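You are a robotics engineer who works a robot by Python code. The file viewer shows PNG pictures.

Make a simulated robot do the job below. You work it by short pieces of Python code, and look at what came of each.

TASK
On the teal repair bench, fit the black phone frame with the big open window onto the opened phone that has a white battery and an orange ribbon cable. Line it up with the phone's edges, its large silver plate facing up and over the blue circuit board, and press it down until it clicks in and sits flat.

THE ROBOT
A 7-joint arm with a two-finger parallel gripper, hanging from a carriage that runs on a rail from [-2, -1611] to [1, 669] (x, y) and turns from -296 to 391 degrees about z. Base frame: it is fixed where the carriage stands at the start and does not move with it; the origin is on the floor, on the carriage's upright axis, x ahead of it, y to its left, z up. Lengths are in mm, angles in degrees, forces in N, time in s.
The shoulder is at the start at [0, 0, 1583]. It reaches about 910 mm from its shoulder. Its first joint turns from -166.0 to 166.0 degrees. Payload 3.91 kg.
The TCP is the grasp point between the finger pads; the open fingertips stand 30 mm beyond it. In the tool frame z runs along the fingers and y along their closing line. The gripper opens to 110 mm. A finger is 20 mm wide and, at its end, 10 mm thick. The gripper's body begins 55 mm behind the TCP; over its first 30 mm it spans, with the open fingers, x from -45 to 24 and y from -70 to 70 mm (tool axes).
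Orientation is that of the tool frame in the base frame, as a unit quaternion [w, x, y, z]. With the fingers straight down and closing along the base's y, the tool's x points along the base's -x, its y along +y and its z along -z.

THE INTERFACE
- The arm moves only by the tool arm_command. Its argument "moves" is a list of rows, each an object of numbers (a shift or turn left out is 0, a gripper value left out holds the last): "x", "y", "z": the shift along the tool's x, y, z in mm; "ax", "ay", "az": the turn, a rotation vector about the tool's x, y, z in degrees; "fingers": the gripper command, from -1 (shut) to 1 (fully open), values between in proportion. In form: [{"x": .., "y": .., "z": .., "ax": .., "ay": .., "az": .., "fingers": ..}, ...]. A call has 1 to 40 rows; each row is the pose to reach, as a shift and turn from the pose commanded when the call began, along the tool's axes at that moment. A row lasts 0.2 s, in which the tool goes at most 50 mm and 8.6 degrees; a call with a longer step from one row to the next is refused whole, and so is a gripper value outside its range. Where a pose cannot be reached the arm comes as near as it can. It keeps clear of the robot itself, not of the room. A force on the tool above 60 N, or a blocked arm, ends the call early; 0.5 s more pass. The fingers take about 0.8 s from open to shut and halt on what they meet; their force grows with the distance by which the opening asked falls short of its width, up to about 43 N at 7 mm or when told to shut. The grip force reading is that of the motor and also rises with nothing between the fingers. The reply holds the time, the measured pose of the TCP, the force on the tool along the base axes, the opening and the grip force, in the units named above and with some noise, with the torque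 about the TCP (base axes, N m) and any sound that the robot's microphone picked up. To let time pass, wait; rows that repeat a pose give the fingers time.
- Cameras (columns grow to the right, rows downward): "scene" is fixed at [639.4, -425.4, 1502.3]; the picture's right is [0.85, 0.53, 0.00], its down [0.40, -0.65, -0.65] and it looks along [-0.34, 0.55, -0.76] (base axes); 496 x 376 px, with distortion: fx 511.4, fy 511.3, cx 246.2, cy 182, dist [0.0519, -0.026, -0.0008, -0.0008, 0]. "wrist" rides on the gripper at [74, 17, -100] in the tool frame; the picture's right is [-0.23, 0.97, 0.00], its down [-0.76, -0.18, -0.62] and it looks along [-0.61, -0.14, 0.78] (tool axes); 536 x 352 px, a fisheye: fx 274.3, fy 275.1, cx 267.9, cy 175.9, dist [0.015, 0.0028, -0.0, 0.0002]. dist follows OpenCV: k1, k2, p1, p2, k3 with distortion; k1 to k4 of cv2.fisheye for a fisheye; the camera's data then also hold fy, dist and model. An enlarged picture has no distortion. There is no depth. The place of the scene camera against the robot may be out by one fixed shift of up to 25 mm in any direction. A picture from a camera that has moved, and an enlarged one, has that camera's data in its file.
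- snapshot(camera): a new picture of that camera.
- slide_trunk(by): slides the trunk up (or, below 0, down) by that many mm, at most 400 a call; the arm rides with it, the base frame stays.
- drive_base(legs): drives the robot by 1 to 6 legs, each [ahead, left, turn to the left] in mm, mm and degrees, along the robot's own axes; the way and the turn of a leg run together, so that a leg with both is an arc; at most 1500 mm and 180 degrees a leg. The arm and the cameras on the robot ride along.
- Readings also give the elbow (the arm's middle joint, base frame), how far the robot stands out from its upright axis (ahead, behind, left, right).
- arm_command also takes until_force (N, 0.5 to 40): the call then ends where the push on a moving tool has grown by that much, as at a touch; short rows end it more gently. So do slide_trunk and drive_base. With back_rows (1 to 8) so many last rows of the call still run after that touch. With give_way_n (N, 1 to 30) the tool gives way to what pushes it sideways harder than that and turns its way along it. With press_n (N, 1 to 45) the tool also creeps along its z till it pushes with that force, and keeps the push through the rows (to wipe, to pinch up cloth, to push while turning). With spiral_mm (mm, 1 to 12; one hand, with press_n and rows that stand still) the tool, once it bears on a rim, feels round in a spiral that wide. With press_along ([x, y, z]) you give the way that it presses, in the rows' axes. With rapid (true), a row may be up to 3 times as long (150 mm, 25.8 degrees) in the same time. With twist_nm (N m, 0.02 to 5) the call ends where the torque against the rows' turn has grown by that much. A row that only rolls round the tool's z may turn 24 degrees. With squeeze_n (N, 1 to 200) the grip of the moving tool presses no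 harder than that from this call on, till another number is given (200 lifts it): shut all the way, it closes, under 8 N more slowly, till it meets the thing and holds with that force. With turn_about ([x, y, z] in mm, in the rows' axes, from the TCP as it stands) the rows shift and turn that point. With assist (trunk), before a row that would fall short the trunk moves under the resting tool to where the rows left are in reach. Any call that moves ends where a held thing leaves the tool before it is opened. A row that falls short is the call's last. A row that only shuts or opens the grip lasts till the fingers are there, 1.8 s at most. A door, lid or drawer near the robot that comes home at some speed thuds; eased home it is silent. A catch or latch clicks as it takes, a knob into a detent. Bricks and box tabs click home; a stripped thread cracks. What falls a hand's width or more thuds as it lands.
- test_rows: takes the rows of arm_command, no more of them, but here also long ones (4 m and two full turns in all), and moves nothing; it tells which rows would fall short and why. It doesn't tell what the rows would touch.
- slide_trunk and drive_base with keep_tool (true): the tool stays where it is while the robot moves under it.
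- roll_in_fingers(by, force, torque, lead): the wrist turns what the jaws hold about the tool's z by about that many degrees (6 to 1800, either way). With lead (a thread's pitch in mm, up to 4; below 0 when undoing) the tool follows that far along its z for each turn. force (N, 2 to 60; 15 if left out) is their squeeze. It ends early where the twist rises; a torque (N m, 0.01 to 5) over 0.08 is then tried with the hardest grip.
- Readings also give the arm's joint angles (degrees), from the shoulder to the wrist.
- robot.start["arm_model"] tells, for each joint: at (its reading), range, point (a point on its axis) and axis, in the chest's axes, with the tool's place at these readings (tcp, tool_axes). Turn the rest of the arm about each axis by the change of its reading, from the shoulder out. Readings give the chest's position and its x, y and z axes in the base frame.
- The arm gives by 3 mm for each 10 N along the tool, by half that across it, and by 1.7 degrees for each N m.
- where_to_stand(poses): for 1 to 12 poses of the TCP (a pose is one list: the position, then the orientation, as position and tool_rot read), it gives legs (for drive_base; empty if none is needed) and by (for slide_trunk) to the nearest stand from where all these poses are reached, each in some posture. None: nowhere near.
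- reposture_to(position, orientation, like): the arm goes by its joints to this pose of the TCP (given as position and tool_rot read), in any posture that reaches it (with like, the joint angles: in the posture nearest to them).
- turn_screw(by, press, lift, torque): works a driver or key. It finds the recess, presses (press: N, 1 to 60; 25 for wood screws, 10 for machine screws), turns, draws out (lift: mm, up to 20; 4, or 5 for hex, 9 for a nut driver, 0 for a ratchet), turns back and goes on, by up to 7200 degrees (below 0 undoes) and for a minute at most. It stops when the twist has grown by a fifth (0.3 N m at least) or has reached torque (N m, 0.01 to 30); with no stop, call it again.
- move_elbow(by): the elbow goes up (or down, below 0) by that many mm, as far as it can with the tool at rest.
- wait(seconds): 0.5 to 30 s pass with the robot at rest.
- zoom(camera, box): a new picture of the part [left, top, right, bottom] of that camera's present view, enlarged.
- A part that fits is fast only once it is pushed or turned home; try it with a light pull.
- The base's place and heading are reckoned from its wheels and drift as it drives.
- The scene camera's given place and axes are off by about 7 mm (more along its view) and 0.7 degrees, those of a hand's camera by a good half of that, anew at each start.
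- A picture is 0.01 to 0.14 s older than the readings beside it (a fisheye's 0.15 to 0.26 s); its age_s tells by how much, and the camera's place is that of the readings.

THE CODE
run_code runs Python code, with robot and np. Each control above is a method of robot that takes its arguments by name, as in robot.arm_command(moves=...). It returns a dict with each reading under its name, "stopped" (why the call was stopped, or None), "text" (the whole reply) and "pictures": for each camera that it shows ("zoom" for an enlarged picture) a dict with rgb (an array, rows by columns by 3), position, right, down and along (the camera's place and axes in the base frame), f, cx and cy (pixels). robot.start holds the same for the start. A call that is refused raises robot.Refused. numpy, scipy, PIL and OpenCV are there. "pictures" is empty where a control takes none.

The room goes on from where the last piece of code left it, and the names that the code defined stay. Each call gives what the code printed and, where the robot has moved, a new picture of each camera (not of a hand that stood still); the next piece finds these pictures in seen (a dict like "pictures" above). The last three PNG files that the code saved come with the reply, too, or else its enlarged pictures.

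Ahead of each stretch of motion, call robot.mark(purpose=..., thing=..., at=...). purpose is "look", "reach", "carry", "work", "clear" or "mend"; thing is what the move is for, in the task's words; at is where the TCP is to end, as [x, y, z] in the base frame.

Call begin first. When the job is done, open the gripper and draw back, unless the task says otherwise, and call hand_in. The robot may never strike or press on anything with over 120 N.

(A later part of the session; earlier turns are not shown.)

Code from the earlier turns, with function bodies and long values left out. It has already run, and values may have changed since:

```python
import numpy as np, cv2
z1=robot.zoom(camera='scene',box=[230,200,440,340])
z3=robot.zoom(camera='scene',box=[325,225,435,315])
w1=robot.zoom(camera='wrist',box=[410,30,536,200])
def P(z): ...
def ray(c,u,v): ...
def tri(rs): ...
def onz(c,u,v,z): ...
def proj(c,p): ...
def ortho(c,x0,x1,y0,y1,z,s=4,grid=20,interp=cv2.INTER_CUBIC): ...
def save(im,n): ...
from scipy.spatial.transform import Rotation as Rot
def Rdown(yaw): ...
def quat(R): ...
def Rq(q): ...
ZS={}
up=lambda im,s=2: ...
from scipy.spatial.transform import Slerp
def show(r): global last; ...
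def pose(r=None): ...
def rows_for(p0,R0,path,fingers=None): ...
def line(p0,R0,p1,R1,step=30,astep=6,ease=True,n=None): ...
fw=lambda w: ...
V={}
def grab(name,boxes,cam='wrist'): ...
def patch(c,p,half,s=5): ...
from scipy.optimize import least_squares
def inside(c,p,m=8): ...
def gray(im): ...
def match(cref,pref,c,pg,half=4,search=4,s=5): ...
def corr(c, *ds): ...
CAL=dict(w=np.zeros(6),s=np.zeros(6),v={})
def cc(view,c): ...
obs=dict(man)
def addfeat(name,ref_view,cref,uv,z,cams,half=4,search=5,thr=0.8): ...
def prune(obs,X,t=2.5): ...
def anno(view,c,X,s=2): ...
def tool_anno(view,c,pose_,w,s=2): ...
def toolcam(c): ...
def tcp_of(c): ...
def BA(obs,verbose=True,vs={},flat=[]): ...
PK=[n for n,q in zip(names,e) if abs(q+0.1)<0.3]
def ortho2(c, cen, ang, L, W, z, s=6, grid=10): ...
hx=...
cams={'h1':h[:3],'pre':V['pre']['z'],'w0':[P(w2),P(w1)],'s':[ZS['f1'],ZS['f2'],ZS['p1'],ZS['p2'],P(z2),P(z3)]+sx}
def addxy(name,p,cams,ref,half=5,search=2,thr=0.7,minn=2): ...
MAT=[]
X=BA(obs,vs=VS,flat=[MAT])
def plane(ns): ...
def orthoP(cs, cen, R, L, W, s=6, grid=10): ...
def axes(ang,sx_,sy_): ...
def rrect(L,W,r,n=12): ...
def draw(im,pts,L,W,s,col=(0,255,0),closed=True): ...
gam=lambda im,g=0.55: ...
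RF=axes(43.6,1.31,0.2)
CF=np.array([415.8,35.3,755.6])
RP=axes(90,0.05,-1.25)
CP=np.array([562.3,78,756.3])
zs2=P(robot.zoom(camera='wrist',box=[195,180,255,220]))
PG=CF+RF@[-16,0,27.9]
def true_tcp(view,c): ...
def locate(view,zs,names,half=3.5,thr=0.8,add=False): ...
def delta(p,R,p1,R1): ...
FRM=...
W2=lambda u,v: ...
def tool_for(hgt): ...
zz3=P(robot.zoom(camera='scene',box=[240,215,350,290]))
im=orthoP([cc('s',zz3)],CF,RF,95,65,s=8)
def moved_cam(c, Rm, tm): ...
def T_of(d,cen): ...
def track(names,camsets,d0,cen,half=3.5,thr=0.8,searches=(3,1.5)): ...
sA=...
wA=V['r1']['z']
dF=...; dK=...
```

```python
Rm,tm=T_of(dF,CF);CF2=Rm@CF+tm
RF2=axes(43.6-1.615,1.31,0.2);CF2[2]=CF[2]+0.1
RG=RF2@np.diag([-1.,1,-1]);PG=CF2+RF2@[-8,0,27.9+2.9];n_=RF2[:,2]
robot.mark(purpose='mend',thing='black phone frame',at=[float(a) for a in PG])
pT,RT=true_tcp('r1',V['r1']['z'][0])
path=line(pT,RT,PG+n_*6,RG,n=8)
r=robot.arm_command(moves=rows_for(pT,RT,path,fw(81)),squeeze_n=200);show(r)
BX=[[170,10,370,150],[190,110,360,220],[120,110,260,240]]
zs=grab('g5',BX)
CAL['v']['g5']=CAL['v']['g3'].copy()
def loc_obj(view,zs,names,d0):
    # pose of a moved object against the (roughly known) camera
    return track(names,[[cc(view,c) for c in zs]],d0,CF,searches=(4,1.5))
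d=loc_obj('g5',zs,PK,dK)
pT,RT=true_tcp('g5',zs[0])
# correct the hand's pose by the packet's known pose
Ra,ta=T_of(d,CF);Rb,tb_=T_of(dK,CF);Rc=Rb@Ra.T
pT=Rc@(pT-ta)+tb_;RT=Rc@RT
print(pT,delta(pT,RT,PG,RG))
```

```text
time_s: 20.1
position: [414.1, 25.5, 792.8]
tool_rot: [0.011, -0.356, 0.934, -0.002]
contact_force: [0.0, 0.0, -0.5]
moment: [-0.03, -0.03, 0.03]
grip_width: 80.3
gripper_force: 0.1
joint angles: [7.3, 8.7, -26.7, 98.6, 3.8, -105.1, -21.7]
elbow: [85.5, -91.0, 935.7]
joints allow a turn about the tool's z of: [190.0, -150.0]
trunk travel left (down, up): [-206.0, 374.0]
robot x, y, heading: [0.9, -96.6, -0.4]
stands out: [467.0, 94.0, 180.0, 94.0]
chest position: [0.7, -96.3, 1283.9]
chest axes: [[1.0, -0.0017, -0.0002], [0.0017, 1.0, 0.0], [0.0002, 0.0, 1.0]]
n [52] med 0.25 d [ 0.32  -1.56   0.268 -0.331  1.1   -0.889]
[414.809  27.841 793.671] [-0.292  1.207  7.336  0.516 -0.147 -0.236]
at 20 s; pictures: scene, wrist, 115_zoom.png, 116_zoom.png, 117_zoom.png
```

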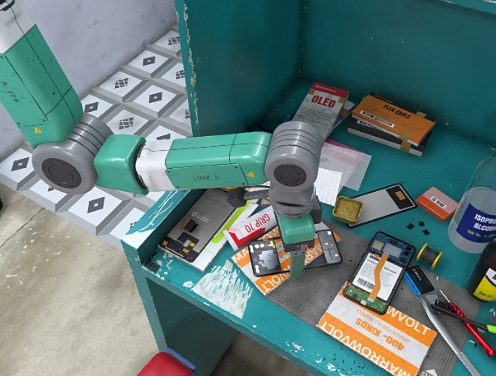

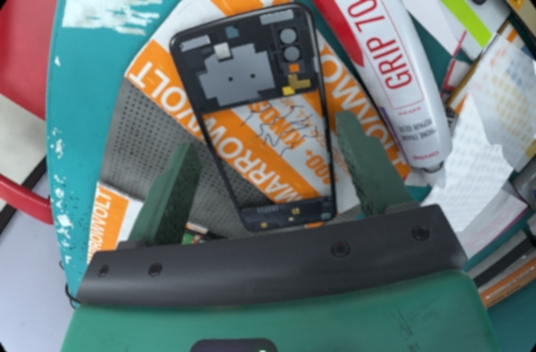

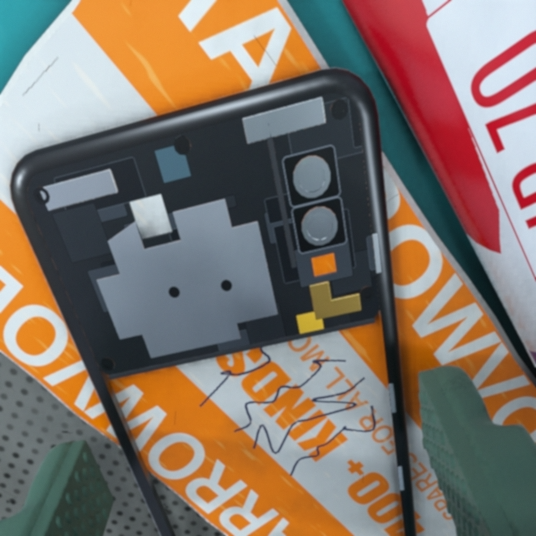

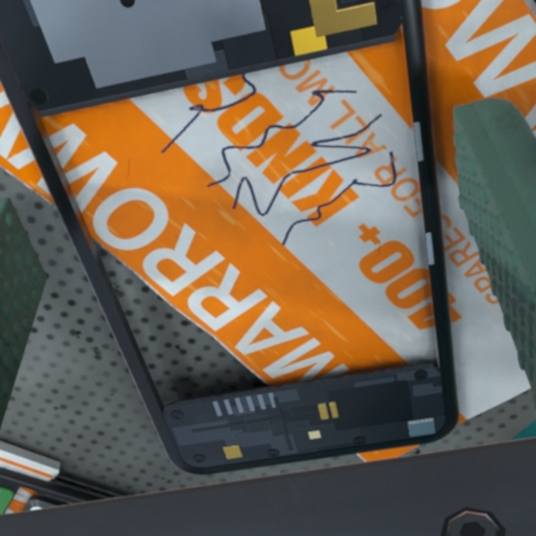

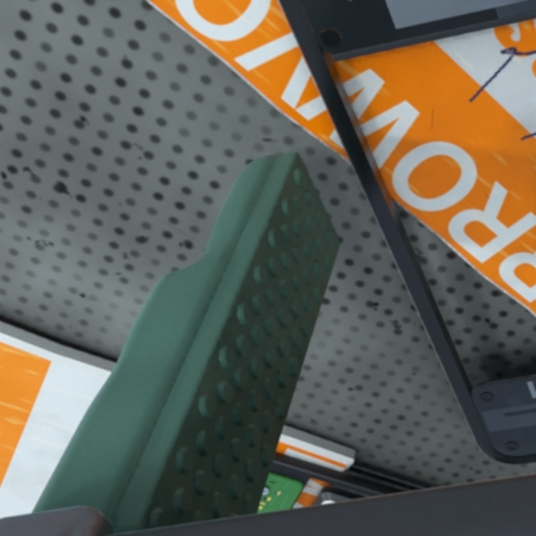

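```python
rows=[dict(x=-0.3,y=1.0,ax=0.4,z=z) for z in (1.5,3,4.2,5.2,6,6.6,7.2,7.8,8.4,9,9.6,10.2)]
r=robot.arm_command(moves=rows,until_force=6);show(r)
zs=grab('g6',BX+[[60,60,200,200]])
CAL['v']['g6']=CAL['v']['g3'].copy()
pT,RT=locate('g6',zs,[n for n in X if n[0] in 'mk']);print(pT,delta(pT,RT,PG,RG),tcp_of(zs[0])[0])
dk=loc_obj('g6',zs,PK,dK);df=loc_obj('g6',zs,FRM,dF)
def inhand(view,zs,df):
    p,R=true_tcp(view,zs[0]);Rm,tm=T_of(df,CF)
    Rtf=R.T@Rm@RF;ttf=R.T@(Rm@CF+tm-p)
    print('frame in tool: centre',ttf,'rot',Rot.from_matrix(Rtf@np.diag([-1.,1,-1])).as_rotvec(degrees=True))
    return Rtf,ttf
inhand('g6',zs,df);inhand('g6',zs,dk)
save(gam(up(np.hstack([zs[0]['rgb'],zs[2]['rgb']]),1.5),0.7),'a.png')
```

```text
time_s: 22.5
position: [414.9, 27.6, 787.8]
tool_rot: [0.011, -0.357, 0.934, -0.006]
contact_force: [-0.4, -0.3, 1.1]
moment: [0.03, 0.03, 0.02]
grip_width: 80.3
gripper_force: 0.0
joint angles: [7.0, 8.6, -26.9, 97.7, 3.4, -104.1, -21.4]
elbow: [88.6, -88.9, 936.7]
joints allow a turn about the tool's z of: [190.0, -150.0]
trunk travel left (down, up): [-206.0, 374.0]
robot x, y, heading: [0.9, -96.6, -0.4]
stands out: [468.0, 94.0, 182.0, 94.0]
chest position: [0.8, -96.3, 1283.8]
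chest axes: [[1.0, -0.0017, 0.0], [0.0017, 1.0, 0.0], [0.0, 0.0, 1.0]]
stopped in row 10: the force on the tool changed by as much as was asked; the commanded pose now lies on the row's line, as far along as the tool got
g6 n 6 med err 0.20506375279926814 d [ 0.109 -0.524  1.978 -0.068  0.301 -0.061]
[414.312  29.23  786.116] [ 0.135 -0.19  -0.221 -0.152 -0.037  0.075] [413.808  28.085 787.886]
n [53] med 0.23 d [ 2.8   -1.689 -0.182  0.074  0.045 -1.005]
n [29] med 0.47 d [ 5.234 -0.921 -0.146 -0.01   0.115 -1.58 ]
frame in tool: centre [-7.867 -0.206 30.821] rot [-0.192  0.074  0.04 ]
frame in tool: centre [-5.544  0.853 30.798] rot [-0.218 -0.042 -0.533]
at 23 s; pictures: scene, wrist, a.png
```

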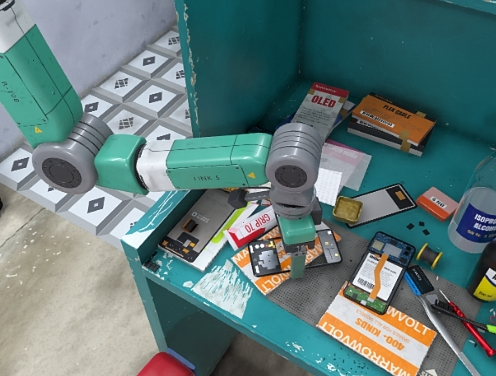

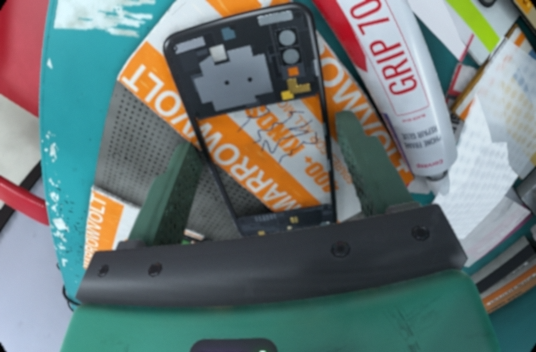

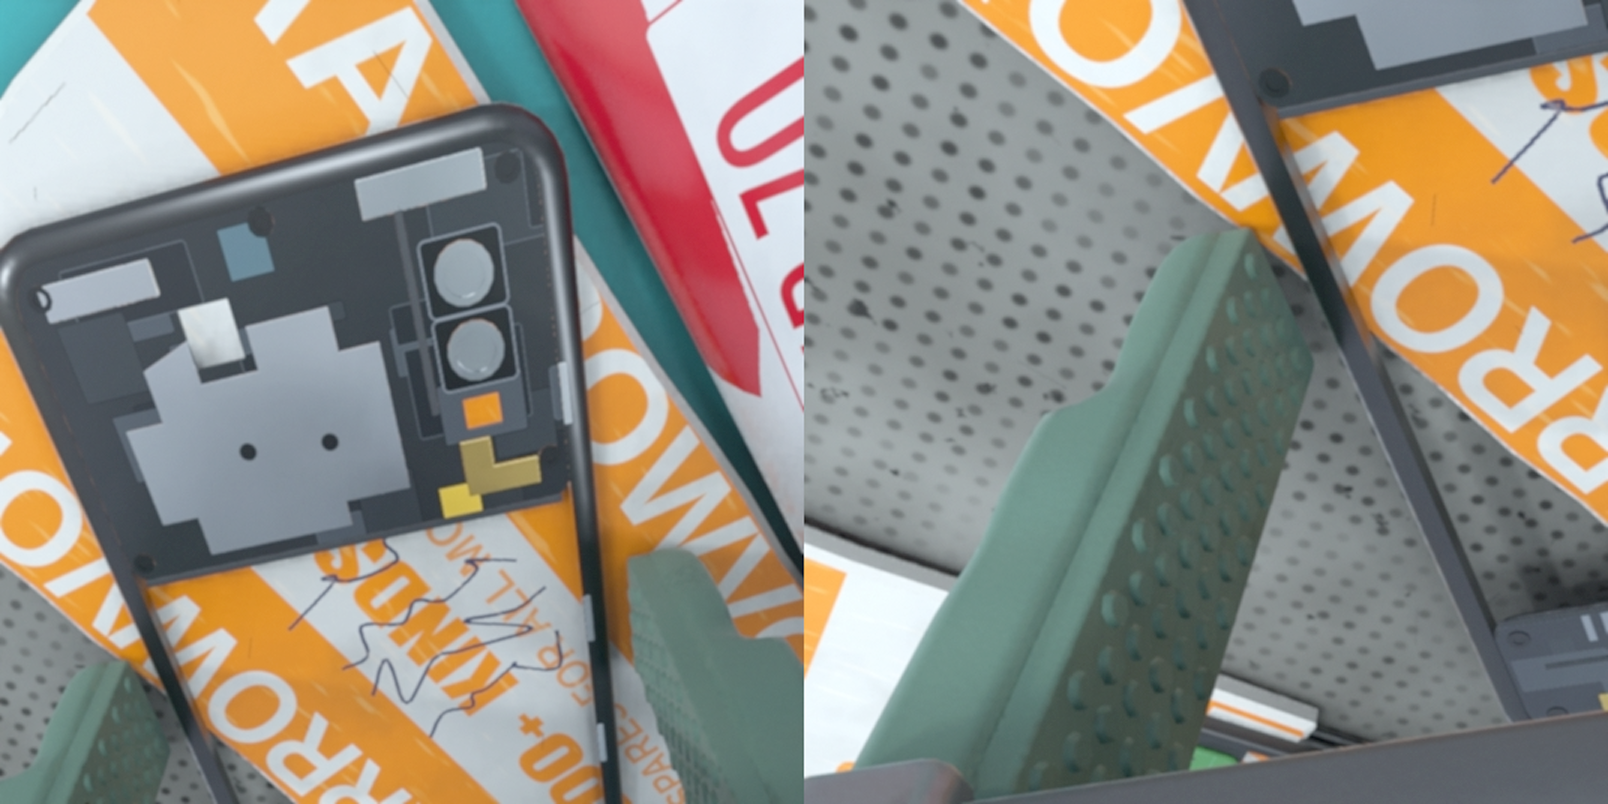

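```python
import time
r=robot.arm_command(moves=[dict(fingers=-1)],squeeze_n=15);show(r)
B1=[175,30,365,215]
seq=[robot.zoom(camera='wrist',box=B1)]
robot.mark(purpose='carry',thing='black phone frame',at=[562,88,789])
r=robot.arm_command(moves=[dict(z=-2),dict(z=-5)]);show(r)
for i in range(4):
    seq.append(robot.zoom(camera='wrist',box=B1))
def frame_in_tool(zs,guess,searches=(3,1.5)):
    # guess: (R,t) of the frame in the tool; works in the frame's first place as reference
    Rg,tg=guess;Rt=RF@Rg.T;pt=CF-Rt@tg
    cs=[]
    for c in zs:
        m=corr(toolcam(c),CAL['w']);m['position']=pt+Rt@m['position']
        for k in ('right','down','along'): m[k]=Rt@m[k]
        cs.append(m)
    d=track(FRM,[cs],np.zeros(6),CF,searches=searches)
    Rm,tm=T_of(d,CF);Rtf=Rt.T@Rm@RF;ttf=Rt.T@(Rm@CF+tm-pt)
    print('   frame in tool: centre',ttf,'rot',Rot.from_matrix(Rtf@np.diag([-1.,1,-1])).as_rotvec(degrees=True))
    return Rtf,ttf
g=(np.diag([-1.,1,-1]),np.array([-7.9,-0.2,30.8]))
for z in seq:
    print(z['text'],z['taken'])
    try: g=frame_in_tool([P(z)],g)
    except Exception as e: print('lost',e)
save(np.hstack([P(seq[i])['rgb'] for i in (0,1,4)]),'a.png')
```

```text
time_s: 23.5
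position: [414.8, 27.8, 787.9]
tool_rot: [0.011, -0.357, 0.934, -0.005]
contact_force: [0.1, 0.4, -0.2]
mean force: [-0.1, -0.39, 0.45]
moment: [-0.01, 0.0, -0.01]
grip_width: 73.3
gripper_force: 12.8
joint angles: [6.9, 8.6, -26.9, 97.7, 3.4, -104.1, -21.4]
elbow: [88.6, -88.9, 936.7]
joints allow a turn about the tool's z of: [190.0, -150.0]
trunk travel left (down, up): [-206.0, 374.0]
robot x, y, heading: [0.9, -96.6, -0.4]
stands out: [468.0, 94.0, 182.0, 94.0]
chest position: [0.8, -96.3, 1283.9]
chest axes: [[1.0, -0.0017, 0.0], [0.0017, 1.0, 0.0], [0.0, 0.0, 1.0]]
time_s: 24.2
position: [414.4, 27.4, 791.1]
tool_rot: [0.011, -0.358, 0.934, -0.005]
contact_force: [-0.1, 0.1, -0.2]
moment: [-0.01, 0.0, 0.03]
grip_width: 73.3
gripper_force: 12.0
joint angles: [6.9, 8.7, -26.8, 98.4, 3.4, -104.8, -21.3]
elbow: [88.1, -89.9, 936.4]
joints allow a turn about the tool's z of: [190.0, -150.0]
trunk travel left (down, up): [-206.0, 374.0]
robot x, y, heading: [0.9, -96.6, -0.4]
stands out: [467.0, 94.0, 182.0, 94.0]
chest position: [0.8, -96.3, 1283.9]
chest axes: [[1.0, -0.0017, 0.0], [0.0017, 1.0, 0.0], [0.0, 0.0, 1.0]]
Traceback (most recent call last):
  File "code35", line 24, in <module>
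    print(z['text'],z['taken'])
                    ~^^^^^^^^^
KeyError: 'taken'
at 24 s; pictures: scene, wrist, 131_zoom.png, 132_zoom.png, 133_zoom.png
```

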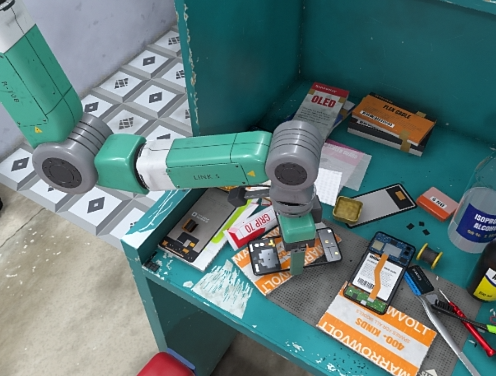

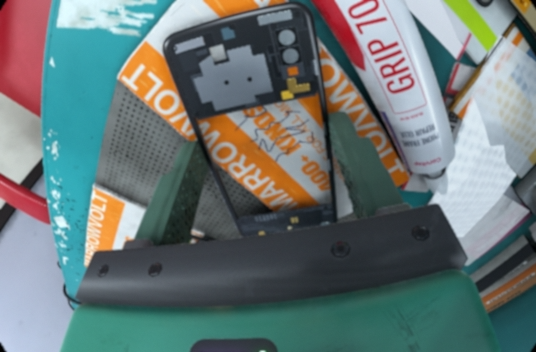

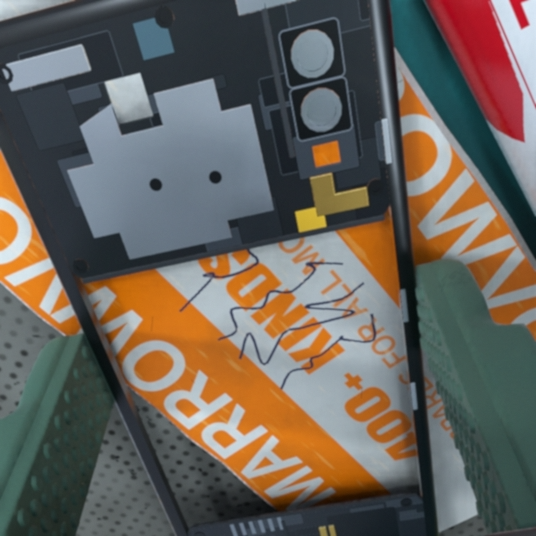

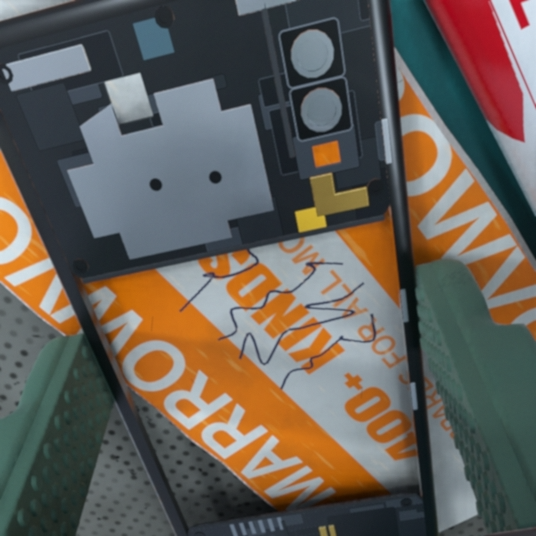

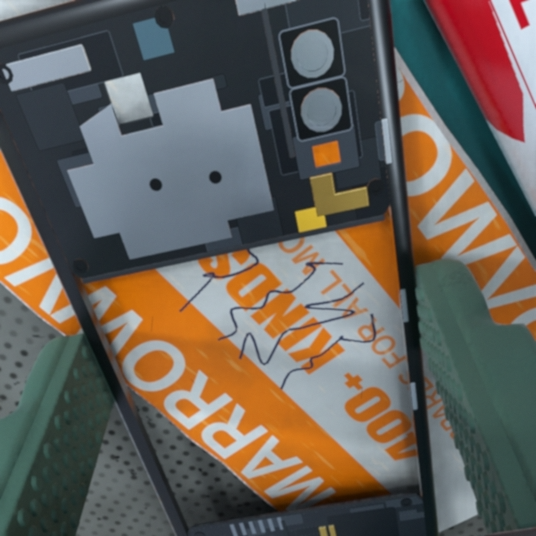

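```python
g=(np.diag([-1.,1,-1]),np.array([-7.9,-0.2,30.8]))
for z in (seq[0],seq[1],seq[4]):
    g=frame_in_tool([P(z)],g)
r=robot.wait(seconds=1.0);show(r)
z=robot.zoom(camera='wrist',box=B1);seq.append(z)
g=frame_in_tool([P(z)],g)
save(np.hstack([P(seq[i])['rgb'] for i in (0,1,-1)]),'a.png')
```

```text
n [22] med 0.51 d [-0.181 -0.083 -0.003  0.195  0.143  0.208]
   frame in tool: centre [-7.712 -0.135 30.798] rot [-0.243 -0.034 -0.203]
n [22] med 0.51 d [-0.018 -0.031 -0.208 -0.126  0.399 -0.029]
   frame in tool: centre [-7.674 -0.141 31.006] rot [-0.426  0.343 -0.176]
n [22] med 0.51 d [-0.003  0.002 -0.008 -0.004  0.013  0.003]
   frame in tool: centre [-7.673 -0.138 31.014] rot [-0.432  0.355 -0.18 ]
time_s: 25.2
position: [414.4, 27.4, 790.9]
tool_rot: [0.012, -0.357, 0.934, -0.005]
contact_force: [0.3, -0.3, 0.1]
mean force: [-0.26, 0.17, 0.03]
moment: [-0.01, 0.01, -0.03]
grip_width: 73.3
gripper_force: 12.4
joint angles: [6.9, 8.7, -26.8, 98.3, 3.4, -104.8, -21.3]
elbow: [88.1, -89.9, 936.4]
trunk travel left (down, up): [-206.0, 374.0]
robot x, y, heading: [0.9, -96.6, -0.4]
stands out: [468.0, 94.0, 182.0, 94.0]
chest position: [0.8, -96.3, 1283.9]
chest axes: [[1.0, -0.0017, 0.0], [0.0017, 1.0, 0.0], [0.0, 0.0, 1.0]]
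n [21] med 0.5 d [ 0.04   0.006  0.28   0.317 -0.321  0.017]
   frame in tool: centre [-7.713 -0.167 30.736] rot [-0.441 -0.097 -0.189]
at 25 s; pictures: scene, wrist, a.png
```

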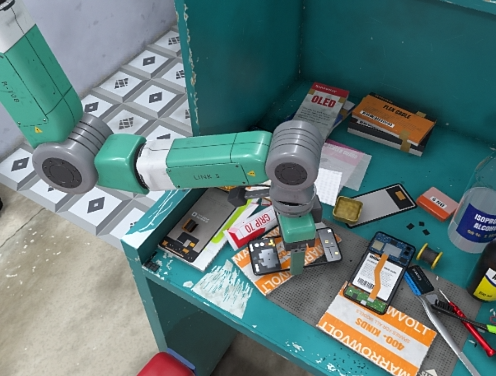

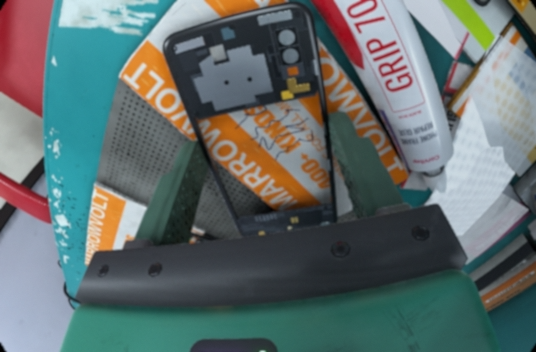

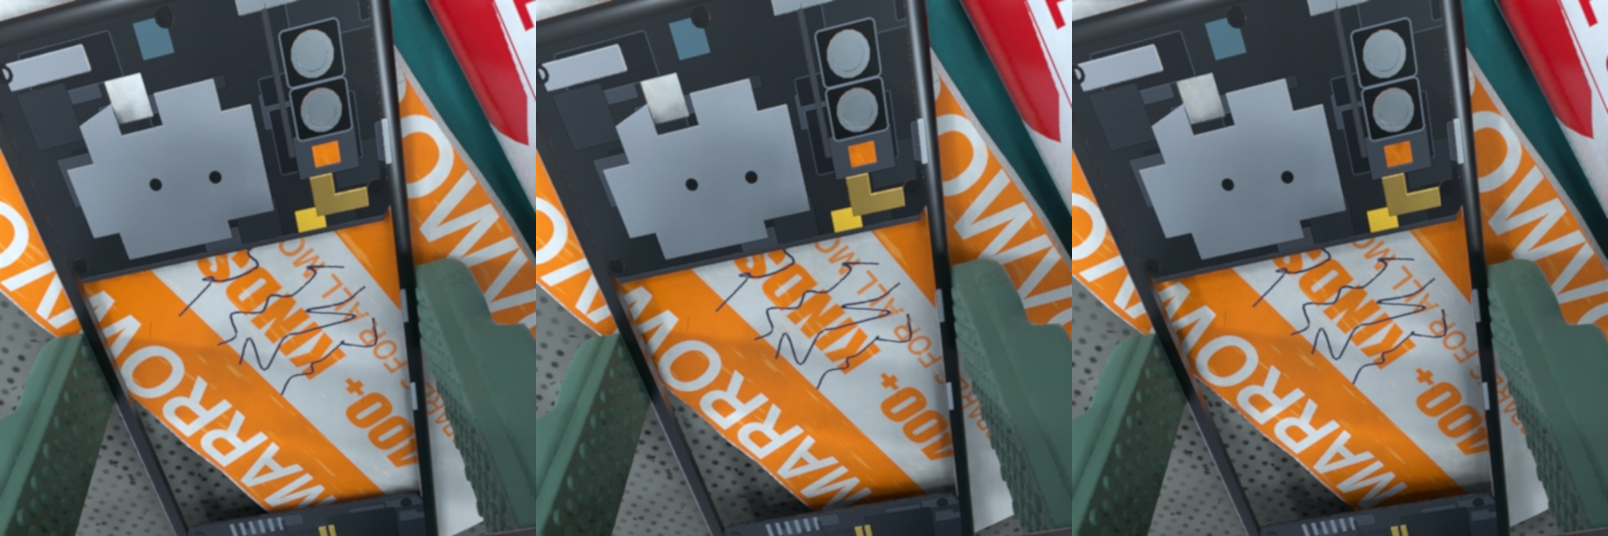

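```python
def shift(a,b,box):
    l,t,r_,b_=box;A=gray(a[t:b_,l:r_]);B=gray(b[t:b_,l:r_])
    M=np.eye(2,3,dtype=np.float32)
    try: _,M=cv2.findTransformECC(A,B,M,cv2.MOTION_TRANSLATION,(3,100,1e-6))
    except Exception: return None
    return M[:,2]
for i in (1,-1): print([shift(P(seq[0])['rgb'],P(seq[i])['rgb'],bx) for bx in ((135,160,240,205),(290,135,372,222),(225,512,345,535))])
CAL['v']['g7']=CAL['v']['g6'].copy()
zs=grab('g7',[[120,110,260,240],[60,60,200,200]])
pT,RT=locate('g7',zs,[n for n in X if n[0] in 'mk']);print(pT)
R_tf=Rot.from_rotvec([-0.35,0.05,-0.19],degrees=True).as_matrix()@np.diag([-1.,1,-1]);t_tf=np.array([-7.7,-0.15,30.85])
pH,RH=tool_for(16)
sl=Slerp([0,1],Rot.from_matrix([RT,RH]))
N=28;path=[]
for i in range(1,N+1):
    t=i/N;s_=min(1,3*t*t-2*t**3)
    p=pT+(pH-pT)*s_
    p[2]=np.interp(i,[0,1,2,4,6,8,N-7,N-5,N-3,N-2,N-1,N],[pT[2],pT[2]+2,pT[2]+6,pT[2]+15,811,813,813,811,pH[2]+3.5,pH[2]+1.5,pH[2]+0.3,pH[2]])
    path.append((p,sl(s_).as_matrix()))
rows=rows_for(pT,RT,path);print(pH)
t=robot.test_rows(moves=rows)['text'];print(t)
sh=shift(P(seq[1])['rgb'],P(seq[-1])['rgb'],(135,160,240,205))
if 'every row' in t and np.linalg.norm(sh)<0.5:
    robot.mark(purpose='carry',thing='black phone frame',at=[float(a) for a in tool_for(3)[0]])
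    r=robot.arm_command(moves=rows);show(r)
```

```text
[array([ 0.032, -0.022], dtype=float32), array([ 0.104, -0.009], dtype=float32), array([ 0.024, -0.022], dtype=float32)]
[array([ 0.046, -0.006], dtype=float32), array([ 0.083, -0.025], dtype=float32), array([ 0.025, -0.088], dtype=float32)]
g7 n 8 med err 0.1983936650949979 d [ 1.418  0.288  1.217 -0.209  0.311 -0.14 ]
[413.898  29.318 790.946]
[562.623  86.746 802.962]
every row is in reach
time_s: 31.3
position: [563.0, 83.5, 803.9]
tool_rot: [0.007, 0.711, 0.703, -0.012]
contact_force: [-0.8, -0.1, 0.3]
moment: [-0.01, 0.0, 0.0]
grip_width: 73.3
gripper_force: 12.2
joint angles: [-16.6, 37.9, -3.5, 55.6, 0.8, -94.4, 109.9]
elbow: [238.7, -25.0, 1025.9]
joints allow a turn about the tool's z of: [70.0, -300.0]
trunk travel left (down, up): [-206.0, 374.0]
robot x, y, heading: [0.9, -96.6, -0.4]
stands out: [619.0, 95.0, 285.0, 94.0]
chest position: [0.7, -96.3, 1283.9]
chest axes: [[1.0, -0.0017, -0.0001], [0.0017, 1.0, 0.0], [0.0001, 0.0, 1.0]]
at 31 s; pictures: scene, wrist, 138_zoom.png, 139_zoom.png
```

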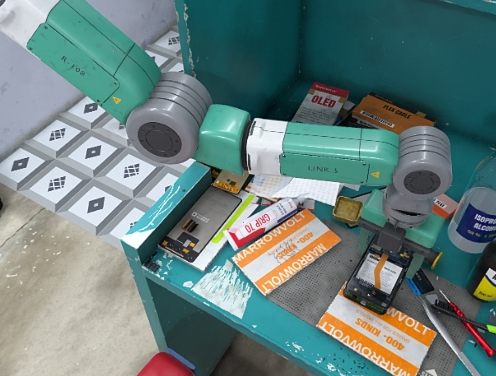

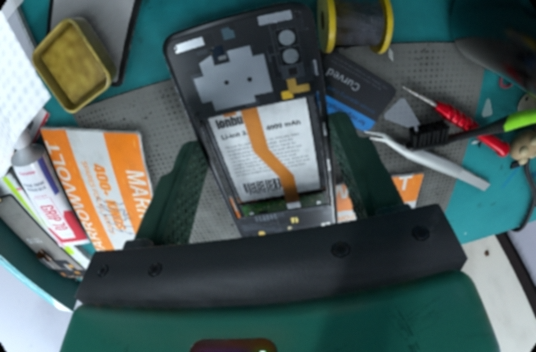

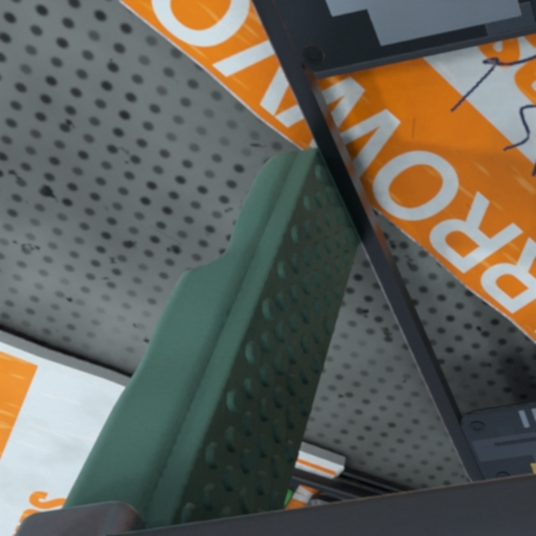

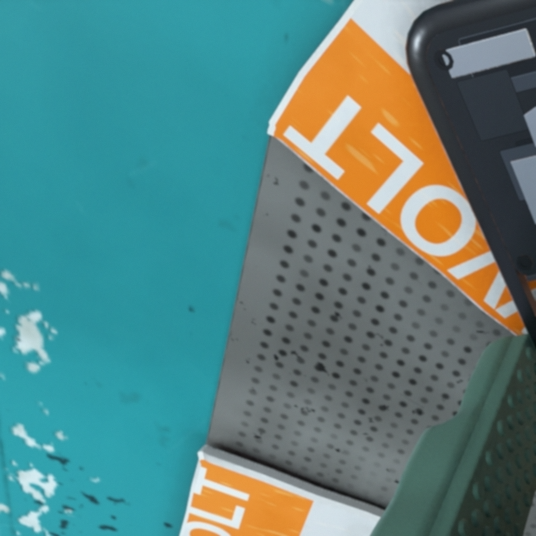

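```python
BP=[[205,95,335,215],[160,0,340,130],[110,70,220,180],[310,50,420,150],[180,160,270,245]]
zs=grab('c1',BP)
z=robot.zoom(camera='wrist',box=B1);seq.append(z)
print([shift(P(seq[0])['rgb'],P(z)['rgb'],bx) for bx in ((135,160,240,205),(290,135,372,222),(225,512,345,535))])
sB=[P(robot.zoom(camera='scene',box=b)) for b in ([335,268,401,318],[340,240,425,304])]
V['c1']['sc']=sB
save(gam(up(zs[0]['rgb']),0.6),'a.png');save(gam(up(zs[1]['rgb']),0.6),'b.png')
save(gam(up(np.hstack([c['rgb'] for c in sB]),1.7),0.6),'c.png')
CAL['v']['c1']=np.zeros(6)
pT,RT=locate('c1',zs,[n for n in X if n[0] in 'mpk'],thr=0.7,add=True);print(pT,delta(pT,RT,*tool_for(3)))
print([n for n in obs if any(o[0]=='c1' for o in obs[n])])
```

```text
[array([0.083, 0.129], dtype=float32), array([-0.168,  1.502], dtype=float32), array([ 0.36, -0.14], dtype=float32)]
c1 n 15 med err 0.4722749611391814 d [ 1.022 -3.121 -2.193  0.053  0.085 -0.321]
[564.835  88.771 803.421] [-1.984 -2.03  13.533 -0.367  0.14  -0.191]
['m4', 'm11', 'm12', 'm13', 'm15', 'p1', 'p4', 'p5', 'p6', 'p7', 'p9', 'p12', 'p13', 'p15', 'p17']
at 31 s; pictures: a.png, b.png, c.png
```

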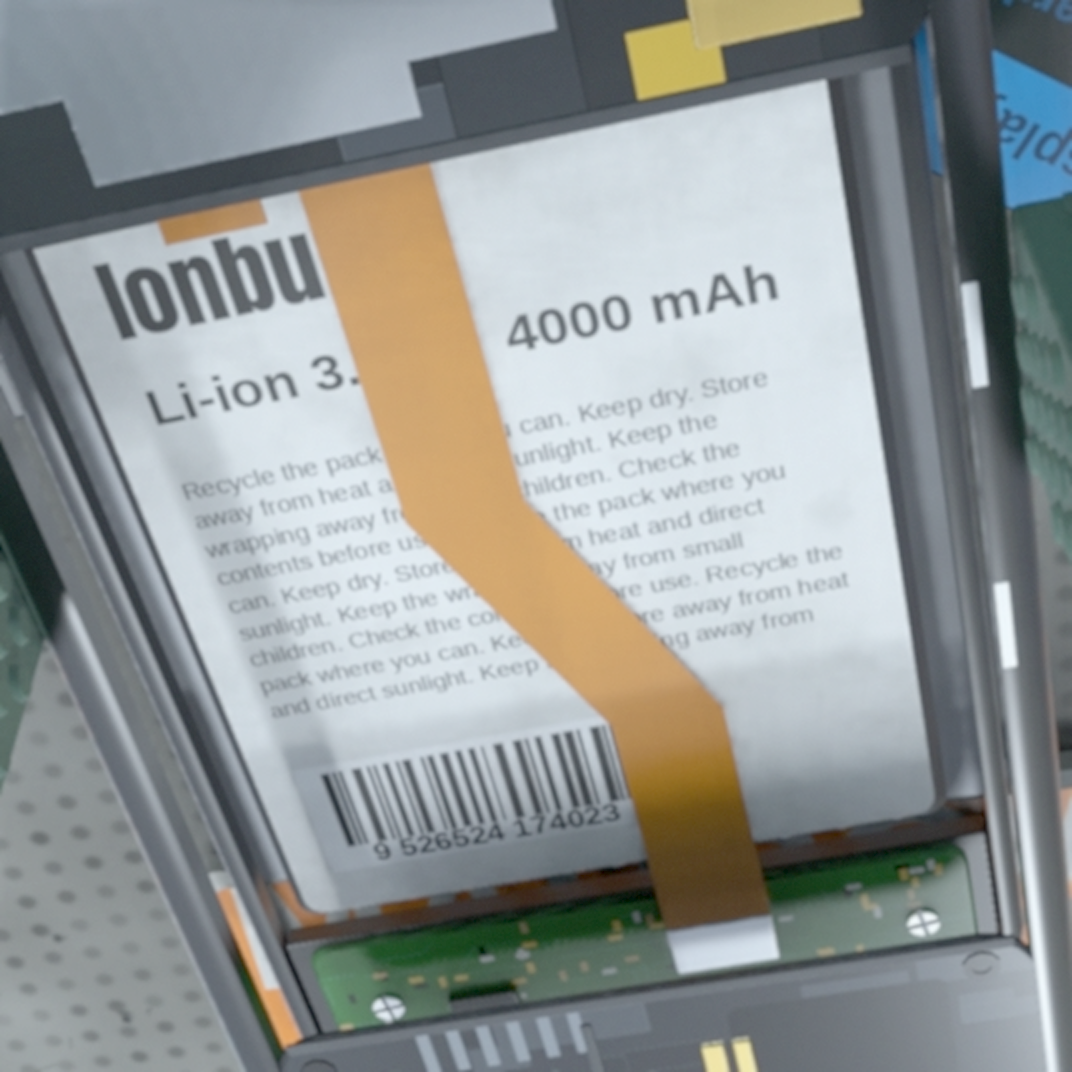

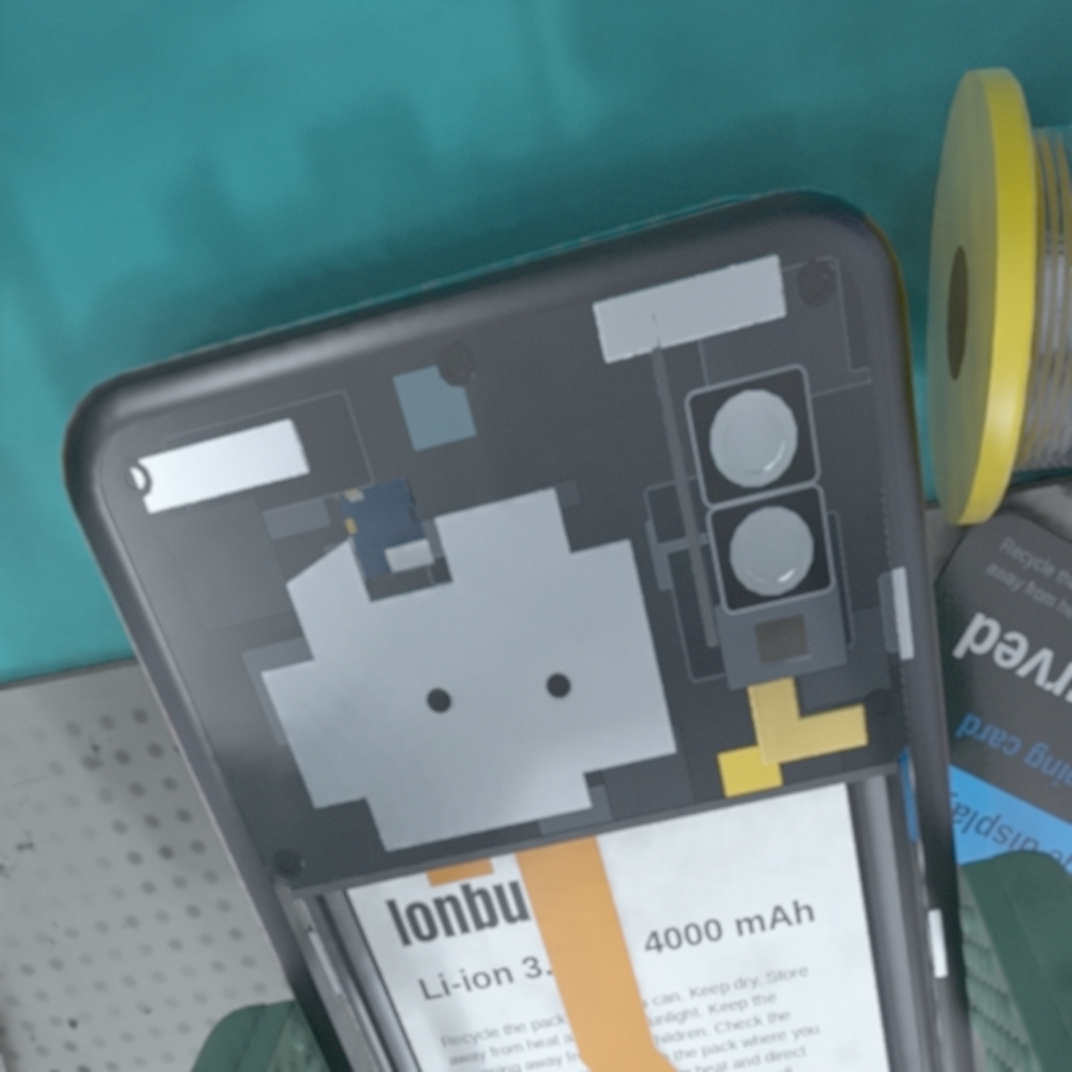

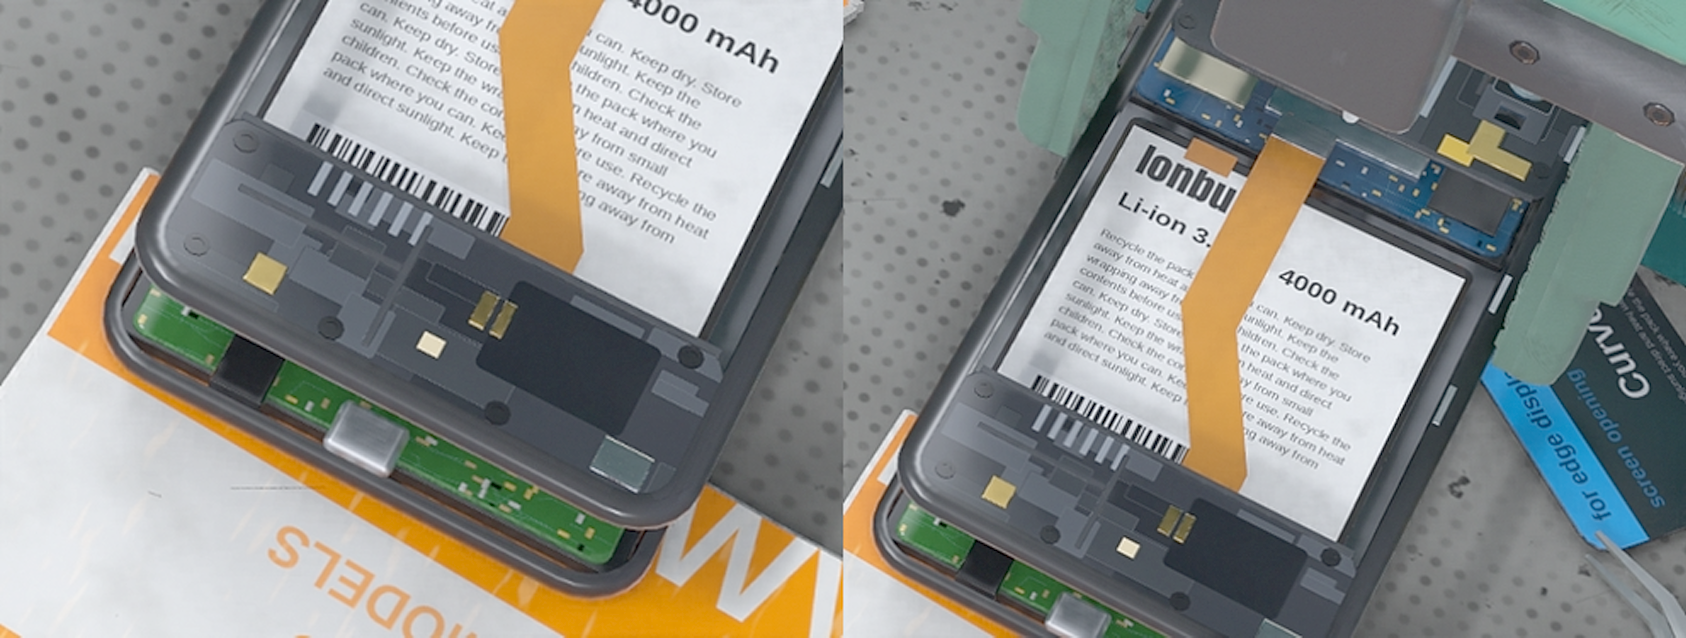

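```python
camsP={'s':[ZS['p2'],ZS['p1'],P(z3)],'c1':V['c1']['z'],'h1':[hx[3],hx[1]],'r1':[V['r1']['z'][3]]}
PH=[]
for i,(u,v) in enumerate([(17,23),(17,15),(8,23),(8,14),(8,-6),(8,-13),(8,-20),(-3,23),(-3,14),(-3,-6),(-3,-18),(-12,22),(-12,-12),(-20,-22),(-22,22),(-22,10),(-22,-16),(-32,23),(-41,21),(-42,12),(-42,3),(-32,8),(-47,28),(-47,-27),(-63,26.5),(-63,-27),(22,19)]):
    rr_=addxy(f'q{i}',CP+RP@[u,v,0],camsP,'s',half=3,search=1.5,thr=0.75);PH.append(f'q{i}');print(i,rr_,end=';')
camsM={'s':[P(z3),ZS['f2'],P(z1)],'c1':V['c1']['z'][2:]+[P(robot.zoom(camera='wrist',box=[350,100,460,200]))]}
for i,(x,y) in enumerate([(500,115),(495,100),(505,30),(500,10),(510,45)]):
    print(addxy(f'mm{i}',[x,y,748.35],dict(camsM,h1=cams['h1']),'s',half=6,search=1.5,thr=0.7));MAT.append(f'mm{i}')
def refine(names,free):
    names=[n for n in names if n in obs]
    X0=np.array([tri([ray(cc(v,c),*uv) for v,c,uv in obs[n]])[0] for n in names])
    base={(v,id(c)):(corr(c,CAL['w']) if v in free else cc(v,c)) for n in names for v,c,uv in obs[n]}
    by={}
    for i,n in enumerate(names):
        for v,c,uv in obs[n]: by.setdefault((v,id(c)),[[],[]]);by[(v,id(c))][0].append(i);by[(v,id(c))][1].append(uv)
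    k=6*len(free)
    def res(x):
        Xx=x[k:].reshape(-1,3);out=[]
        for key,(idx,uv) in by.items():
            c=base[key]
            if key[0] in free: j=free.index(key[0]);c=corr(c,x[6*j:6*j+6])
            out.append((proj(c,Xx[idx])-np.array(uv)).ravel())
        return np.concatenate(out)
    sol=least_squares(res,np.r_[np.concatenate([CAL['v'][v] for v in free]),X0.ravel()],loss='cauchy',f_scale=0.7,max_nfev=60)
    for j,v in enumerate(free): CAL['v'][v]=sol.x[6*j:6*j+6];print(v,CAL['v'][v])
    print('med',np.median(np.abs(sol.fun)))
    X.update(dict(zip(names,sol.x[k:].reshape(-1,3))))
refine([n for n in obs if n[0] in 'mpqk'],['c1','r1'])
print(plane([f'q{i}' for i in range(22) if f'q{i}' in obs]))
print([(n,round((RP.T@(X[n]-CP))[2],2)) for n in PH if n in obs])
pT,RT=true_tcp('c1',zs[0]);print(pT,delta(pT,RT,*tool_for(3)))
def strips(cen,R,views,L=5,W=6,s=30):
    ims=[]
    for v,cs in views:
        c2=[cc(v,c) for c in cs];d=R.T@(c2[0]['position']-cen);print(v,'dv/dz %.3f'%(d[1]/d[2]),end='; ')
        ims.append(gam(orthoP(c2,cen,R,L,W,s=s,grid=1),0.5))
    print();return np.hstack(ims)
vw=[('s',camsP['s']),('c1',camsP['c1']),('h1',[zs2,hx[3],hx[1]]),('r1',camsP['r1']),('w0',[P(w1)])]
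save(np.vstack([strips(CP+RP@[-40,35,0],RP,vw),strips(CP+RP@[-45,-35,0],RP,vw)]),'a.png')
im=gam(orthoP([cc('c1',c) for c in camsP['c1']],CP,RP,85,48,s=8),0.6);draw(im,rrect(155,73.8,9),85,48,8)
im2=gam(orthoP([cc('s',c) for c in camsP['s']],CP,RP,85,48,s=8),0.6);draw(im2,rrect(155,73.8,9),85,48,8)
save(np.vstack([im,im2]),'b.png')
```

```text
0 ['s', 'c1', 'h1'];1 ['s', 'c1', 'h1'];2 ['s', 'c1', 'h1'];3 ['s', 'c1', 'h1'];4 ['s', 'c1'];5 ['s', 'c1'];6 ['s', 'c1'];7 ['s', 'h1'];8 ['s', 'c1', 'h1'];9 ['s', 'c1', 'h1'];10 ['s', 'c1'];11 ['s', 'h1', 'r1'];12 ['s', 'c1', 'h1'];13 ['s', 'c1', 'h1'];14 ['s', 'h1', 'r1'];15 ['s', 'c1', 'h1', 'r1'];16 ['s', 'c1', 'h1'];17 ['s', 'h1'];18 ['s', 'c1', 'h1'];19 ['s', 'h1'];20 ['s', 'h1'];21 ['s', 'c1', 'h1'];22 ['s', 'c1', 'h1'];23 ['s', 'c1', 'h1'];24 ['s', 'c1', 'h1'];25 ['s', 'c1'];26 ['s', 'c1', 'h1'];['s', 'c1', 'h1']
['s', 'c1', 'h1']
['s', 'c1', 'h1']
['s', 'c1', 'h1']
['s', 'h1']
c1 [ 0.617 -2.975 -2.553  0.061  0.212 -0.182]
r1 [ 1.597 -0.557  1.476 -0.168  0.259 -0.075]
med 0.0957052801582563
(array([556.849,  67.187, 756.589]), array([-0.046, -1.271]), np.float64(0.027129315592581842))
[('q0', np.float64(0.1)), ('q1', np.float64(0.09)), ('q2', np.float64(0.08)), ('q3', np.float64(0.06)), ('q4', np.float64(-0.02)), ('q5', np.float64(-0.03)), ('q6', np.float64(0.04)), ('q7', np.float64(0.05)), ('q8', np.float64(0.06)), ('q9', np.float64(0.05)), ('q10', np.float64(0.06)), ('q11', np.float64(0.07)), ('q12', np.float64(0.05)), ('q13', np.float64(-0.03)), ('q14', np.float64(0.08)), ('q15', np.float64(0.08)), ('q16', np.float64(0.04)), ('q17', np.float64(0.13)), ('q18', np.float64(0.09)), ('q19', np.float64(0.07)), ('q20', np.float64(0.07)), ('q21', np.float64(0.07)), ('q22', np.float64(0.15)), ('q23', np.float64(-0.01)), ('q24',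 np.float64(0.16)), ('q25', np.float64(0.14)), ('q26', np.float64(0.15))]
[564.755  88.933 803.772] [-2.129 -1.988 13.883 -0.183  0.173 -0.219]
s dv/dz -0.137; c1 dv/dz -0.399; h1 dv/dz 0.965; r1 dv/dz 1.081; w0 dv/dz 0.894; 
s dv/dz -0.042; c1 dv/dz 0.075; h1 dv/dz 1.360; r1 dv/dz 1.493; w0 dv/dz 1.110;
at 31 s; pictures: a.png, b.png
```

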